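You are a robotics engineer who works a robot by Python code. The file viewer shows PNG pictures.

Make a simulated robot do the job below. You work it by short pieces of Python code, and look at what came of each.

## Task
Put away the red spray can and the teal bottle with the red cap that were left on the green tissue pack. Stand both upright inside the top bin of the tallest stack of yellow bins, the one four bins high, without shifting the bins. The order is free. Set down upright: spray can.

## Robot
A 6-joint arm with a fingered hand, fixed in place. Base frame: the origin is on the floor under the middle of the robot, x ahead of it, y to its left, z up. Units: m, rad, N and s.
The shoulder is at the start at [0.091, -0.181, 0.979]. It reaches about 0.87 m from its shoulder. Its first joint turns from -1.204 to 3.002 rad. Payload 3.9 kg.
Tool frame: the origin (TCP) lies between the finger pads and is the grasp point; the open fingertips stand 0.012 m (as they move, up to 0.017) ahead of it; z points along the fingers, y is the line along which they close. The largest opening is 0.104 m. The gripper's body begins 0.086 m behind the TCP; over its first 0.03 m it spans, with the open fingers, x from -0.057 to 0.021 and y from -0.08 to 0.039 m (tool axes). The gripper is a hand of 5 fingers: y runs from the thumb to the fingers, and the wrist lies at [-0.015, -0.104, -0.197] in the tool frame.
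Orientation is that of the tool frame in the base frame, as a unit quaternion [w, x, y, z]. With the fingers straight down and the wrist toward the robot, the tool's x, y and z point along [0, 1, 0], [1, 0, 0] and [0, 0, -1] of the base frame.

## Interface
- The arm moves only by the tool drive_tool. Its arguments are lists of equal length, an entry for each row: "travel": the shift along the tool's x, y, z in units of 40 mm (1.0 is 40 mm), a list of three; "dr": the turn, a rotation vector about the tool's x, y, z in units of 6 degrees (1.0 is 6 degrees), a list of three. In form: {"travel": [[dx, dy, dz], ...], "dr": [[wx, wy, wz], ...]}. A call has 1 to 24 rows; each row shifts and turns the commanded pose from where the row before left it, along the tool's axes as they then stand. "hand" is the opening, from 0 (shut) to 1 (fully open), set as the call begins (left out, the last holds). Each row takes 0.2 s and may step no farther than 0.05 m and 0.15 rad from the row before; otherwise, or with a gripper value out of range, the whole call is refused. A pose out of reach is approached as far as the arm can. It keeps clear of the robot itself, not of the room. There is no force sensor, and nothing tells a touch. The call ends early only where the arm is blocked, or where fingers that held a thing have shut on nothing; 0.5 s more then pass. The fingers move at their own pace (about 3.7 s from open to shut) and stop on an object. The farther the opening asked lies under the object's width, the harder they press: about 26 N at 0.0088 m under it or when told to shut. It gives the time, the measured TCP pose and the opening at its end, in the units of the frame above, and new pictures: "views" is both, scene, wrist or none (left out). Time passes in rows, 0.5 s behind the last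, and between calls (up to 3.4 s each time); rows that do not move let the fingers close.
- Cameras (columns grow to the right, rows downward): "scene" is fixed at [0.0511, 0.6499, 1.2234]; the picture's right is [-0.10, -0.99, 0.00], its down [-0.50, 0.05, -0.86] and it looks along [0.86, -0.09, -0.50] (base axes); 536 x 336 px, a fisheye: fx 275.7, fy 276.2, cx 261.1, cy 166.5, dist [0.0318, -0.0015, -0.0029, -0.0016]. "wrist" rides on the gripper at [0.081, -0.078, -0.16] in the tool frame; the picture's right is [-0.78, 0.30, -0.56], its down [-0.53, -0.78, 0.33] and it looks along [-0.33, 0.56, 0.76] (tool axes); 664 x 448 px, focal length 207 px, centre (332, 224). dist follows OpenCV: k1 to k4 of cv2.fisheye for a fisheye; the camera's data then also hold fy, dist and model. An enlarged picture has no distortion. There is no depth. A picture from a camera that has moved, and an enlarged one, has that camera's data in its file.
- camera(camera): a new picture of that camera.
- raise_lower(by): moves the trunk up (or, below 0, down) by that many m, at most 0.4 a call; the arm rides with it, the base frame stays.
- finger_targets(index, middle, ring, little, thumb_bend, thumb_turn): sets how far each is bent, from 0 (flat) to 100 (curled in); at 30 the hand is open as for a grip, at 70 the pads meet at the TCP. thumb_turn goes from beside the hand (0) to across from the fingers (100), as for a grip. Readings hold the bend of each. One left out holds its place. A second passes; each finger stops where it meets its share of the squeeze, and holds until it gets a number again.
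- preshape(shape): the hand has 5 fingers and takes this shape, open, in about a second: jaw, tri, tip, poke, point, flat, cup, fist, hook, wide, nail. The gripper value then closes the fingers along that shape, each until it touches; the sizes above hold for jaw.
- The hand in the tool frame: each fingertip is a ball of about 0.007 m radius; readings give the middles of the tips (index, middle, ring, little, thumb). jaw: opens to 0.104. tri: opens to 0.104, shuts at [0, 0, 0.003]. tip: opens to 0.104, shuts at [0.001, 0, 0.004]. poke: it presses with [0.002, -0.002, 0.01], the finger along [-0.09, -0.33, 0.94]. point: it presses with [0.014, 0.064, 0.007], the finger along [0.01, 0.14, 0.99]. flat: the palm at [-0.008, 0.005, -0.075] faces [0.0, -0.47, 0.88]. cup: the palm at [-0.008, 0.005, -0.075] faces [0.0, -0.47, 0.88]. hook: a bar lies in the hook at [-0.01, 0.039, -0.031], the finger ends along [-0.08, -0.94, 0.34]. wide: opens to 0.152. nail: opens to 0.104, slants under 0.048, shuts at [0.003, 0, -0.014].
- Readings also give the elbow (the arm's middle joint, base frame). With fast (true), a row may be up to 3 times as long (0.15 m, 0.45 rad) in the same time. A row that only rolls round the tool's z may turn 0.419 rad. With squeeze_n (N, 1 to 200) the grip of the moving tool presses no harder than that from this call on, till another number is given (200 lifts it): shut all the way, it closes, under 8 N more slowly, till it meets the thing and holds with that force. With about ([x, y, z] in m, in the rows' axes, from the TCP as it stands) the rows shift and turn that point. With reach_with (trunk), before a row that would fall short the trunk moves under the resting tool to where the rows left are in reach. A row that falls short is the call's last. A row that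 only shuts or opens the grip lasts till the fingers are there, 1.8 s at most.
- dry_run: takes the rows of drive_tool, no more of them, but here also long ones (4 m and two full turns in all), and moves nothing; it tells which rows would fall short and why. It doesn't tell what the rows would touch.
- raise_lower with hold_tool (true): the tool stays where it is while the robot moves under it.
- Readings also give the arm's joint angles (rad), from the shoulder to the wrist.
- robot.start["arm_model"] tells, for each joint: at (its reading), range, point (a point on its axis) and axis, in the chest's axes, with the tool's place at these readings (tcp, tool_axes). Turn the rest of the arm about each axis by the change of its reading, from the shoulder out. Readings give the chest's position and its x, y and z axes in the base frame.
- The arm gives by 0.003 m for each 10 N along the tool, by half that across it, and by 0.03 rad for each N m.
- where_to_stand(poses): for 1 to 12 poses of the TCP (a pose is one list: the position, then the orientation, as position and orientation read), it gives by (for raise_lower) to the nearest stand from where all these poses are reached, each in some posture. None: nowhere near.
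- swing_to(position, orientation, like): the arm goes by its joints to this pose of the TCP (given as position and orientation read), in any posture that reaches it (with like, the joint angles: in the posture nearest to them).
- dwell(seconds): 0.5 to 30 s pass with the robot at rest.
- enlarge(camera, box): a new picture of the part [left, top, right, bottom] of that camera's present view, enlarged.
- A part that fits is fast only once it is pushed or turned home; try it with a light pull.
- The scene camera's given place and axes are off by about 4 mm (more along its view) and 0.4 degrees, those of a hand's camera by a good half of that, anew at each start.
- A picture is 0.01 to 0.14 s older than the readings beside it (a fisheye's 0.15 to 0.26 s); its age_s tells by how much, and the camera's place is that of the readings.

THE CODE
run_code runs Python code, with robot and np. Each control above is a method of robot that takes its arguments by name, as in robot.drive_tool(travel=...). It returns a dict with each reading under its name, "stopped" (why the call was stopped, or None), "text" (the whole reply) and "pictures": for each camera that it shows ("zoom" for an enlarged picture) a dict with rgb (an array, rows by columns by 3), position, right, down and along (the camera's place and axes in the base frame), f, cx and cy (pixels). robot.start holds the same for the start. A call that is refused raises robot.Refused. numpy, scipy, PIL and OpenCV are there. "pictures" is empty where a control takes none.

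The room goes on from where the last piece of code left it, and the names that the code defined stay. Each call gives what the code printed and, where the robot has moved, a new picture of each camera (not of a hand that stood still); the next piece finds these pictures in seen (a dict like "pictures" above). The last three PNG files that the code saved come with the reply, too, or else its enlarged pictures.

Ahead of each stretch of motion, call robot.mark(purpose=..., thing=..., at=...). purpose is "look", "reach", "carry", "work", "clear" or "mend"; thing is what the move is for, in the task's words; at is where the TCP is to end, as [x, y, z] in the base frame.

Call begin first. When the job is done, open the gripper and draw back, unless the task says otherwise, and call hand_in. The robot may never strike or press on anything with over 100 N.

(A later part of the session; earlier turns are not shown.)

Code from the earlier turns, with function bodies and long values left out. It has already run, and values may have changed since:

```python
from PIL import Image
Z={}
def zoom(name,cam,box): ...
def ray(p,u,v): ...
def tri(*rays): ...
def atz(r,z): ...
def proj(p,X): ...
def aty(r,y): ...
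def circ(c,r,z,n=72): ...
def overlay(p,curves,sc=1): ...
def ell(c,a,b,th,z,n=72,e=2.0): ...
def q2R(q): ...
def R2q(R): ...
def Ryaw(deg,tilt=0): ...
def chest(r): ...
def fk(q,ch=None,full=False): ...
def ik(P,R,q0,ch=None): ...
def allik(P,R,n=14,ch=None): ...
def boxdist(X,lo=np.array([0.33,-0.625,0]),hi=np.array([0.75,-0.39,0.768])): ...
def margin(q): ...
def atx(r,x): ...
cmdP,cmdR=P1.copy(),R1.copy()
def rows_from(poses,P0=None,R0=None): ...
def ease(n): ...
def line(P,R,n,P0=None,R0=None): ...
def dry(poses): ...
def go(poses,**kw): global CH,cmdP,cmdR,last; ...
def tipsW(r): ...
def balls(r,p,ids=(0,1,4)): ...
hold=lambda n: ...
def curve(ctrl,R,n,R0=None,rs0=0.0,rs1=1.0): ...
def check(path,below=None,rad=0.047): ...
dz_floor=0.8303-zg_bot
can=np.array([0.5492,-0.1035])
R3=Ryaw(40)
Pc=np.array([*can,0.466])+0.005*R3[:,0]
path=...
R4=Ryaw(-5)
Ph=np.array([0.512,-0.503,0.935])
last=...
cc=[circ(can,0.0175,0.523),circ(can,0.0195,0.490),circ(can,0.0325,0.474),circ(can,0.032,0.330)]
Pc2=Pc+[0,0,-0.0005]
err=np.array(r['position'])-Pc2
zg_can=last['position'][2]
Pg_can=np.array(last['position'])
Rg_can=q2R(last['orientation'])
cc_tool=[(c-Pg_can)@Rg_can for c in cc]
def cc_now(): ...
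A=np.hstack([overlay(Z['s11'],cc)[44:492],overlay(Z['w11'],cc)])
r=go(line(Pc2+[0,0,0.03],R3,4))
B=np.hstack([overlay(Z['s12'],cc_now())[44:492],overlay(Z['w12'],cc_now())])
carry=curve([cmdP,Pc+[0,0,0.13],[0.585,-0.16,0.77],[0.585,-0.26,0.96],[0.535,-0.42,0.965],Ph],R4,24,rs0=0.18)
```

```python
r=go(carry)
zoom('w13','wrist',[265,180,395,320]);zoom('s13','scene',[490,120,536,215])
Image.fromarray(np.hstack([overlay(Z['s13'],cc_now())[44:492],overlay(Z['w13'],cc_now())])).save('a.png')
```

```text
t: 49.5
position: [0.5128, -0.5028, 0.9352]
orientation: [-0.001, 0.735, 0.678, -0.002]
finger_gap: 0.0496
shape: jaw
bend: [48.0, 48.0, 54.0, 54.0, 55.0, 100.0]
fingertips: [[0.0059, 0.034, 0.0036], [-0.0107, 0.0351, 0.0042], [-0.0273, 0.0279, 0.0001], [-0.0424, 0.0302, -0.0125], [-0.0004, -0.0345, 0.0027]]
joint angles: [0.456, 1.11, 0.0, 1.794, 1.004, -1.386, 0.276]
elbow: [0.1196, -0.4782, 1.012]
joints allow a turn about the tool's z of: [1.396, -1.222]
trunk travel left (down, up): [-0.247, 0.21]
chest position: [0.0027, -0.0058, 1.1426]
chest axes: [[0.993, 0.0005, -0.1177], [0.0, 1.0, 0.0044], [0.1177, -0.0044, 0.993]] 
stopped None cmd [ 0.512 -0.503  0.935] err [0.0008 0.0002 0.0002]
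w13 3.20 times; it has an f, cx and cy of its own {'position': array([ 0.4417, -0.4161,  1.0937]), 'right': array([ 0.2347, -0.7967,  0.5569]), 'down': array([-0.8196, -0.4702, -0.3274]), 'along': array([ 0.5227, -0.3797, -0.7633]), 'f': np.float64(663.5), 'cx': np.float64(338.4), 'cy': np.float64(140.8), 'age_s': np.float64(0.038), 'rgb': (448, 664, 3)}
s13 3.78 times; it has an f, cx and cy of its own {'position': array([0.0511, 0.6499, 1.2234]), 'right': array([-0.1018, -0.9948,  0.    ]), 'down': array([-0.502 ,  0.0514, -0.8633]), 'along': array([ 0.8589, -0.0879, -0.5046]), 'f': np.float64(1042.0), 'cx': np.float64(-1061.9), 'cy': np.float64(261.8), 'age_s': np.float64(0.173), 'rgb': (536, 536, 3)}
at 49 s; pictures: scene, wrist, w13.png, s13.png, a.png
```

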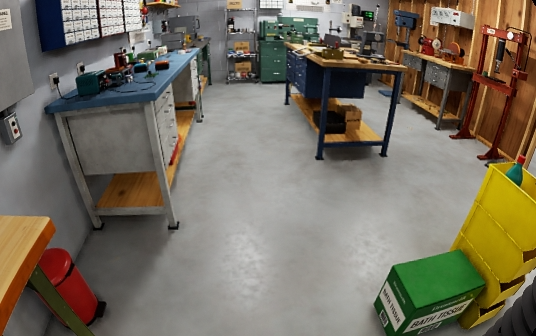

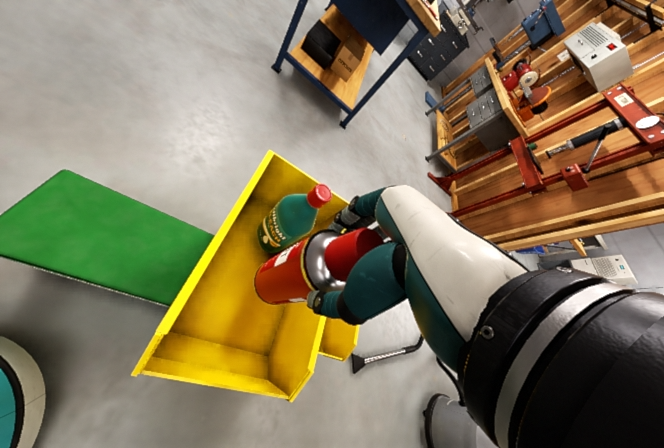

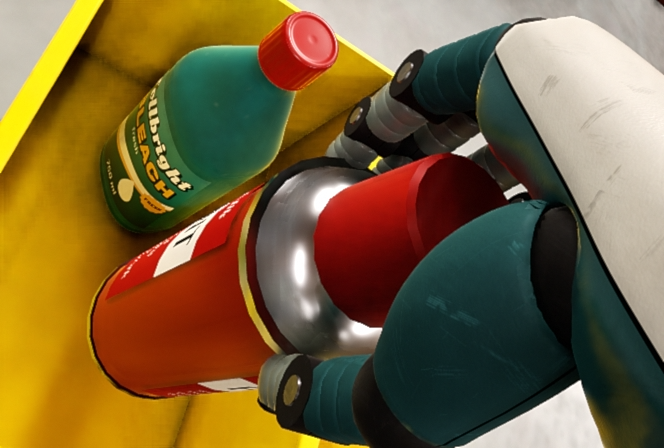

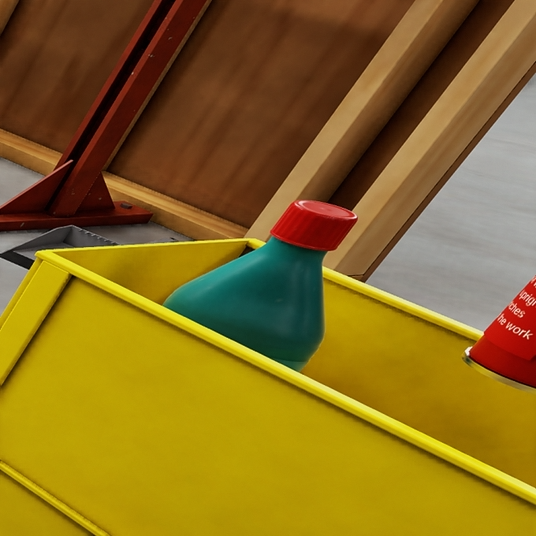

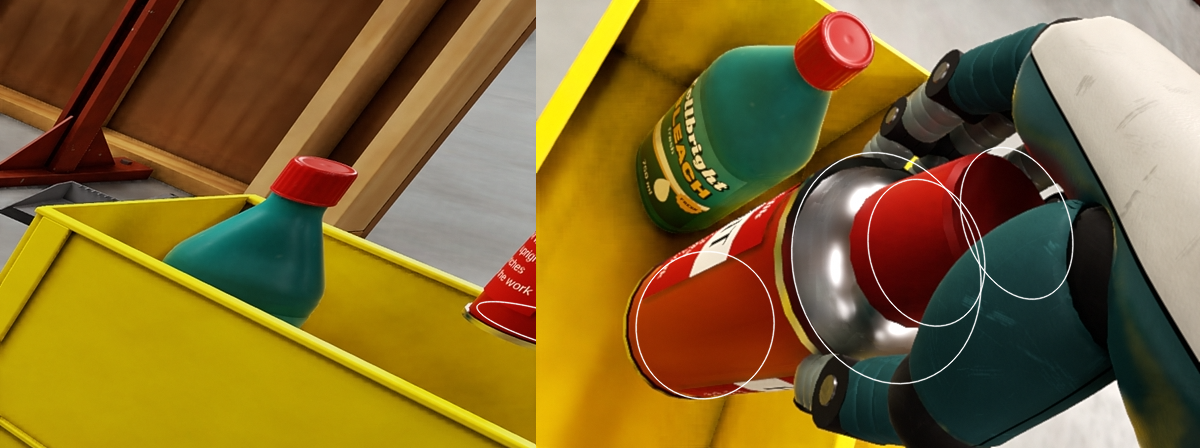

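```python
zt=zg_can+dz_floor;print(zt)
Pp=np.array([0.512,-0.505,zt-0.002])
down=line(Pp,R4,14)
dry(down)
r=go(down)
zoom('w14','wrist',[265,180,395,320]);zoom('w14_b','wrist',[190,130,400,380])
```

```text
0.7223
dry: every row is in reach
fingertips at the last pose, as now bent (base frame): [[0.547, -0.502, 0.717], [0.547, -0.519, 0.717], [0.538, -0.535, 0.721], [0.538, -0.55, 0.733], [0.477, -0.502, 0.718]]
t: 52.9
position: [0.5114, -0.5045, 0.7205]
orientation: [0.001, 0.738, 0.674, 0.0]
finger_gap: 0.0498
shape: jaw
bend: [48.0, 48.0, 54.0, 54.0, 55.0, 100.0]
fingertips: [[0.0059, 0.034, 0.0036], [-0.0107, 0.0351, 0.0042], [-0.0273, 0.0279, 0.0001], [-0.0424, 0.0302, -0.0125], [-0.0004, -0.0345, 0.0027]]
joint angles: [0.264, 0.771, 0.0, 1.515, 0.726, -1.031, 0.059]
elbow: [0.1064, -0.4102, 0.9086]
joints allow a turn about the tool's z of: [2.269, -1.047]
trunk travel left (down, up): [-0.247, 0.21]
chest position: [0.0031, -0.0051, 1.1428]
chest axes: [[0.9931, 0.0005, -0.1175], [0.0, 1.0, 0.004], [0.1175, -0.0039, 0.9931]] 
stopped None cmd [ 0.512  -0.505   0.7203] err [-0.0006  0.0005  0.0002]
w14 3.20 times; it has an f, cx and cy of its own {'position': array([ 0.4421, -0.4169,  0.8806]), 'right': array([ 0.224 , -0.8   ,  0.5565]), 'down': array([-0.8221, -0.4618, -0.333 ]), 'along': array([ 0.5234, -0.3829, -0.7612]), 'f': np.float64(663.5), 'cx': np.float64(338.4), 'cy': np.float64(140.8), 'age_s': np.float64(0.054), 'rgb': (448, 664, 3)}
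w14_b 1.79 times; it has an f, cx and cy of its own {'position': array([ 0.4421, -0.4169,  0.8806]), 'right': array([ 0.224 , -0.8   ,  0.5565]), 'down': array([-0.8221, -0.4618, -0.333 ]), 'along': array([ 0.5234, -0.3829, -0.7612]), 'f': np.float64(371.6), 'cx': np.float64(398.3), 'cy': np.float64(168.4), 'age_s': np.float64(0.054), 'rgb': (448, 664, 3)}
at 53 s; pictures: scene, wrist, w14.png, w14_b.png
```

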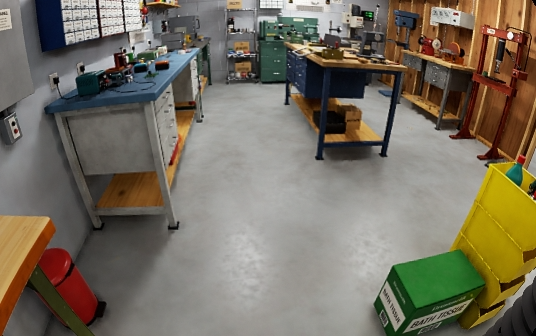

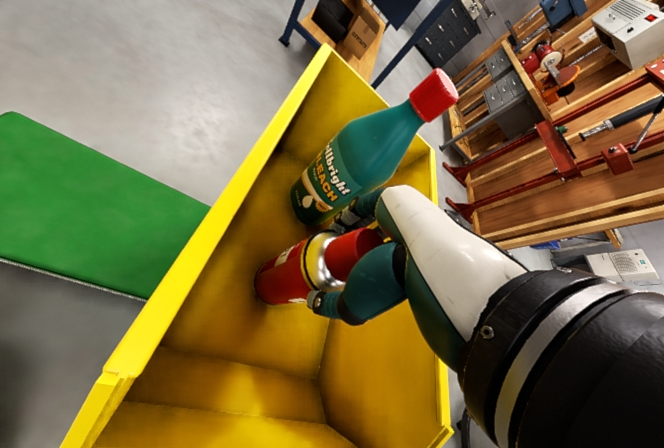

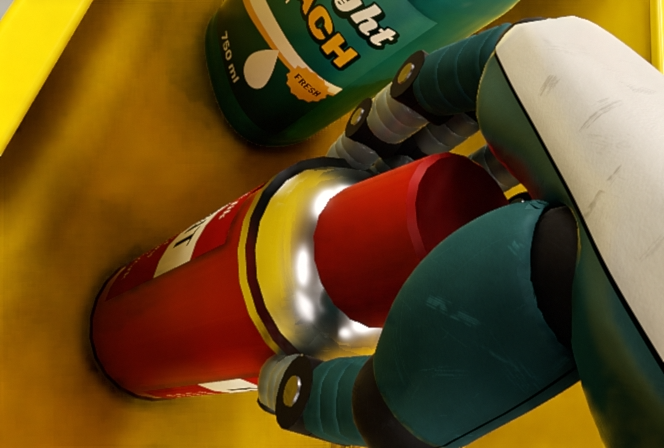

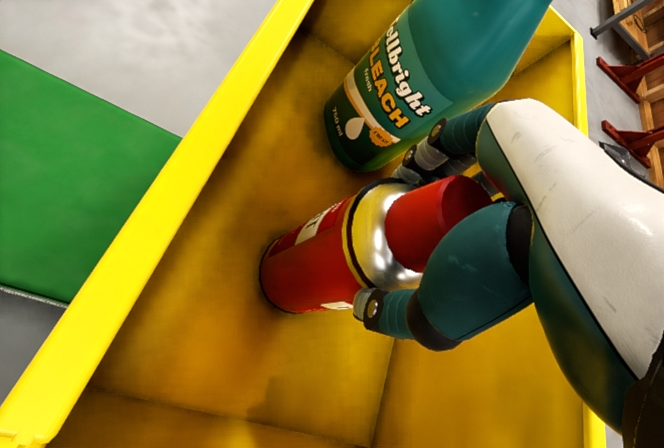

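```python
robot.mark(purpose='clear',thing='red spray can',at=[0.50,-0.48,0.92])
r=go(line(Pp+[0,0,-0.001],R4,1)+[(Pp+[0,0,-0.001],R4)]*8,hand=0.92)
zoom('w15','wrist',[265,180,395,345])
up=curve([cmdP,cmdP+[0,0,0.09],cmdP+[0,0,0.15],[0.505,-0.48,0.92]],R4,10)
check(up);dry(up)
```

```text
t: 55.6
position: [0.5114, -0.5062, 0.7196]
orientation: [0.001, 0.738, 0.674, 0.001]
finger_gap: 0.0948
shape: jaw
bend: [33.0, 33.0, 33.0, 35.0, 35.0, 98.0]
fingertips: [[0.0064, 0.0558, 0.0035], [-0.0112, 0.0547, 0.0038], [-0.0282, 0.0562, -0.0004], [-0.0437, 0.0538, -0.0186], [0.0005, -0.0563, 0.0029]]
joint angles: [0.264, 0.77, 0.0, 1.511, 0.726, -1.026, 0.056]
elbow: [0.1064, -0.4102, 0.9086]
joints allow a turn about the tool's z of: [2.269, -1.047]
trunk travel left (down, up): [-0.247, 0.21]
chest position: [0.0028, -0.005, 1.1427]
chest axes: [[0.9931, 0.0004, -0.1173], [0.0, 1.0, 0.0038], [0.1173, -0.0038, 0.9931]] 
stopped None cmd [ 0.512  -0.505   0.7193] err [-0.0006 -0.0012  0.0003]
w15 2.72 times; it has an f, cx and cy of its own {'position': array([ 0.4409, -0.4174,  0.8789]), 'right': array([ 0.2229, -0.7993,  0.5582]), 'down': array([-0.8215, -0.4622, -0.334 ]), 'along': array([ 0.525 , -0.3841, -0.7596]), 'f': np.float64(563.0), 'cx': np.float64(337.4), 'cy': np.float64(119.5), 'age_s': np.float64(0.05), 'rgb': (448, 664, 3)}
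[ 0.512 -0.505  0.726] step 0.007 [ 0.28  0.77  0.    1.5   0.74 -1.04  0.04] e 0.0 obj clr 0 hand 0.0 forearm 0.151
[ 0.512 -0.505  0.744] step 0.018 [ 0.28  0.8   0.    1.54  0.75 -1.07  0.08] e 0.0 obj clr 0 hand 0.0 forearm 0.167
[ 0.512 -0.505  0.769] step 0.025 [ 0.28  0.85  0.    1.6   0.78 -1.11  0.12] e 0.0 obj clr 0 hand 0.0 forearm 0.188
[ 0.512 -0.504  0.795] step 0.026 [ 0.28  0.9   0.    1.64  0.81 -1.15  0.16] e 0.0 obj clr 0 hand 0.016 forearm 0.209
[ 0.511 -0.503  0.821] step 0.026 [ 0.29  0.95  0.    1.69  0.85 -1.18  0.2 ] e 0.0 obj clr 0 hand 0.042 forearm 0.229
[ 0.511 -0.5    0.847] step 0.026 [ 0.31  1.    0.    1.73  0.88 -1.22  0.23] e 0.0 obj clr 0 hand 0.068 forearm 0.25
[ 0.51  -0.496  0.873] step 0.026 [ 0.32  1.04  0.    1.77  0.92 -1.26  0.27] e 0.0 obj clr 0 hand 0.094 forearm 0.27
[ 0.508 -0.489  0.897] step 0.025 [ 0.35  1.08  0.    1.82  0.95 -1.3   0.31] e 0.0 obj clr 0 hand 0.118 forearm 0.286
[ 0.506 -0.483  0.914] step 0.018 [ 0.36  1.1   0.    1.85  0.97 -1.33  0.34] e 0.0 obj clr 0 hand 0.135 forearm 0.297
[ 0.505 -0.48   0.92 ] step 0.007 [ 0.37  1.11  0.    1.87  0.97 -1.34  0.35] e 0.0 obj clr 0 hand 0.141 forearm 0.301
dry: every row is in reach
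fingertips at the last pose, as now bent (base frame): [[0.56, -0.479, 0.916], [0.559, -0.496, 0.916], [0.558, -0.513, 0.92], [0.555, -0.528, 0.938], [0.449, -0.475, 0.918]]
at 56 s; pictures: scene, wrist, w15.png
```

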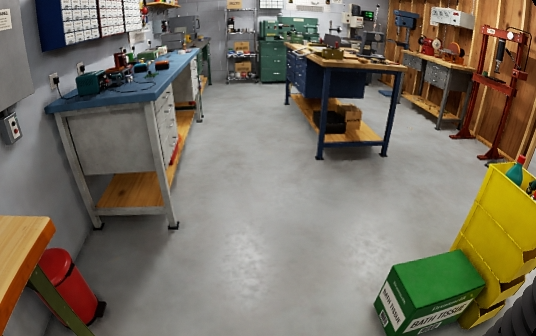

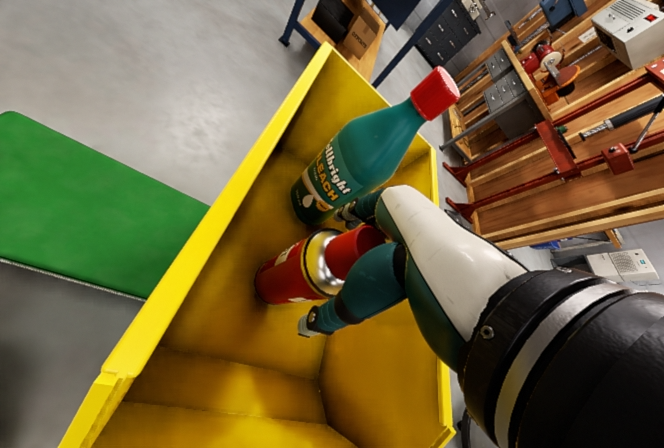

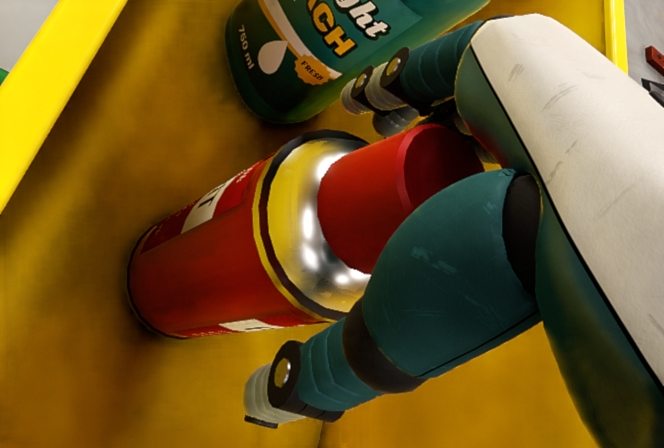

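```python
r=go(up)
zoom('w16','wrist',[200,150,370,340]);zoom('s16','scene',[470,150,536,290])
Image.fromarray(np.hstack([Z['s16']['rgb'],((Z['s16']['rgb'].astype(int)+Z['s1_a']['rgb'])//2).astype(np.uint8)])).save('a.png')
```

```text
t: 58.0
position: [0.5046, -0.4799, 0.9205]
orientation: [0.001, 0.739, 0.674, 0.0]
finger_gap: 0.0948
shape: jaw
bend: [33.0, 33.0, 33.0, 35.0, 35.0, 98.0]
fingertips: [[0.0064, 0.0558, 0.0035], [-0.0112, 0.0547, 0.0038], [-0.0282, 0.0562, -0.0004], [-0.0437, 0.0538, -0.0186], [0.0005, -0.0563, 0.0029]]
joint angles: [0.353, 1.138, 0.0, 1.887, 0.981, -1.325, 0.38]
elbow: [0.1006, -0.4817, 1.0086]
joints allow a turn about the tool's z of: [1.222, -1.222]
trunk travel left (down, up): [-0.247, 0.21]
chest position: [0.0028, -0.0052, 1.1427]
chest axes: [[0.9931, 0.0004, -0.1173], [0.0, 1.0, 0.004], [0.1173, -0.004, 0.9931]] 
stopped None cmd [ 0.505 -0.48   0.92 ] err [-0.0004  0.0001  0.0005]
w16 2.36 times; it has an f, cx and cy of its own {'position': array([ 0.4363, -0.3913,  1.0786]), 'right': array([ 0.223 , -0.7988,  0.5587]), 'down': array([-0.8225, -0.4618, -0.332 ]), 'along': array([ 0.5233, -0.3856, -0.7599]), 'f': np.float64(488.9), 'cx': np.float64(442.8), 'cy': np.float64(174.5), 'age_s': np.float64(0.028), 'rgb': (448, 664, 3)}
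s16 2.36 times; it has an f, cx and cy of its own {'position': array([0.0511, 0.6499, 1.2234]), 'right': array([-0.1018, -0.9948,  0.    ]), 'down': array([-0.502 ,  0.0514, -0.8633]), 'along': array([ 0.8589, -0.0879, -0.5046]), 'f': np.float64(649.7), 'cx': np.float64(-566.2), 'cy': np.float64(57.1), 'age_s': np.float64(0.197), 'rgb': (536, 536, 3)}
at 58 s; pictures: scene, wrist, w16.png, s16.png, a.png
```

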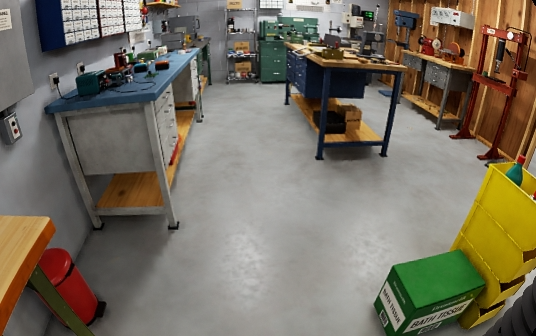

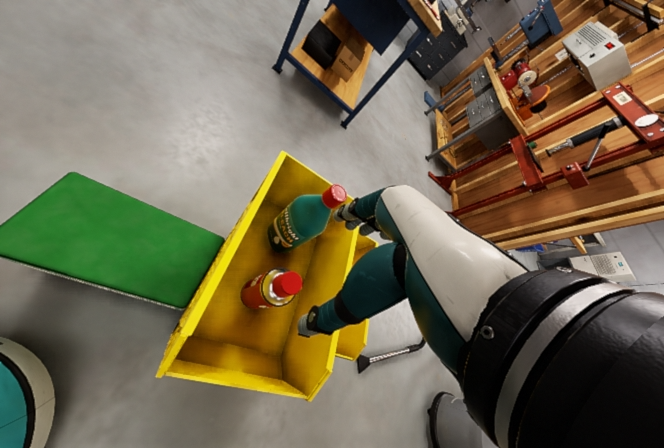

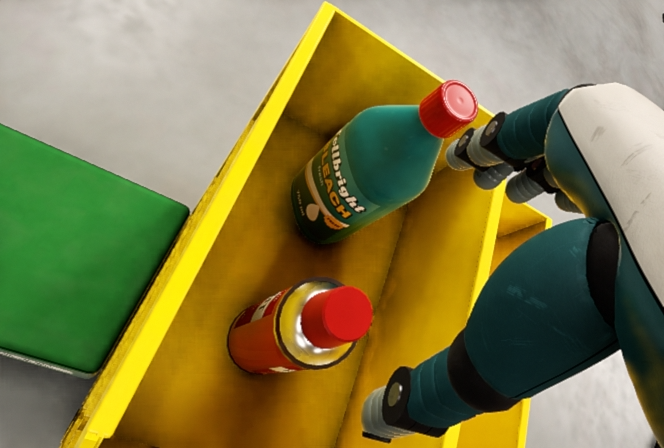

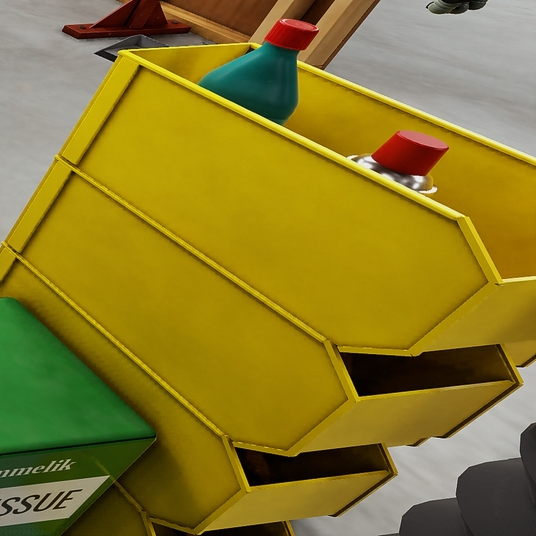

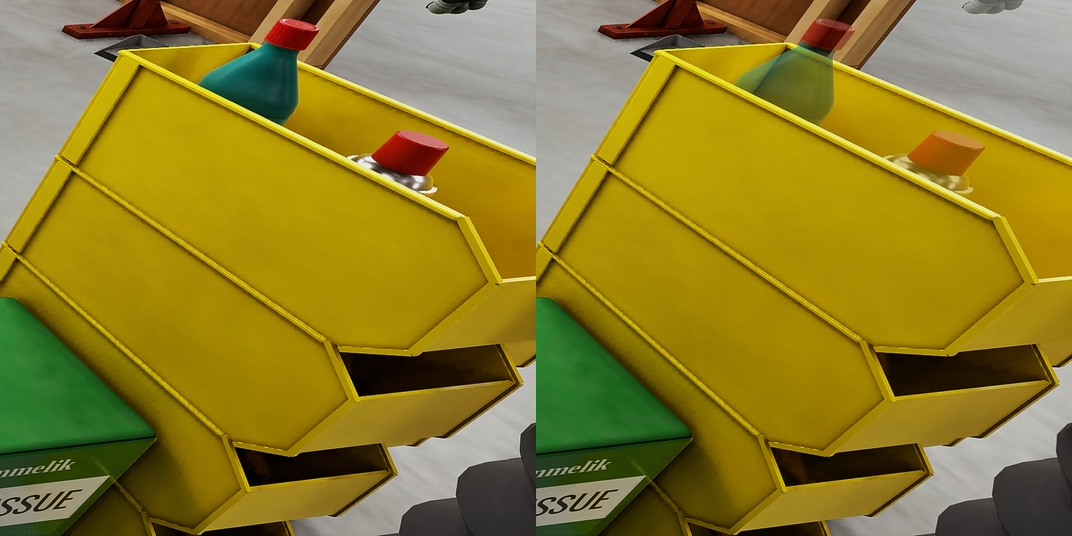

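Request:
hand_in()

```text
Handed in.
```

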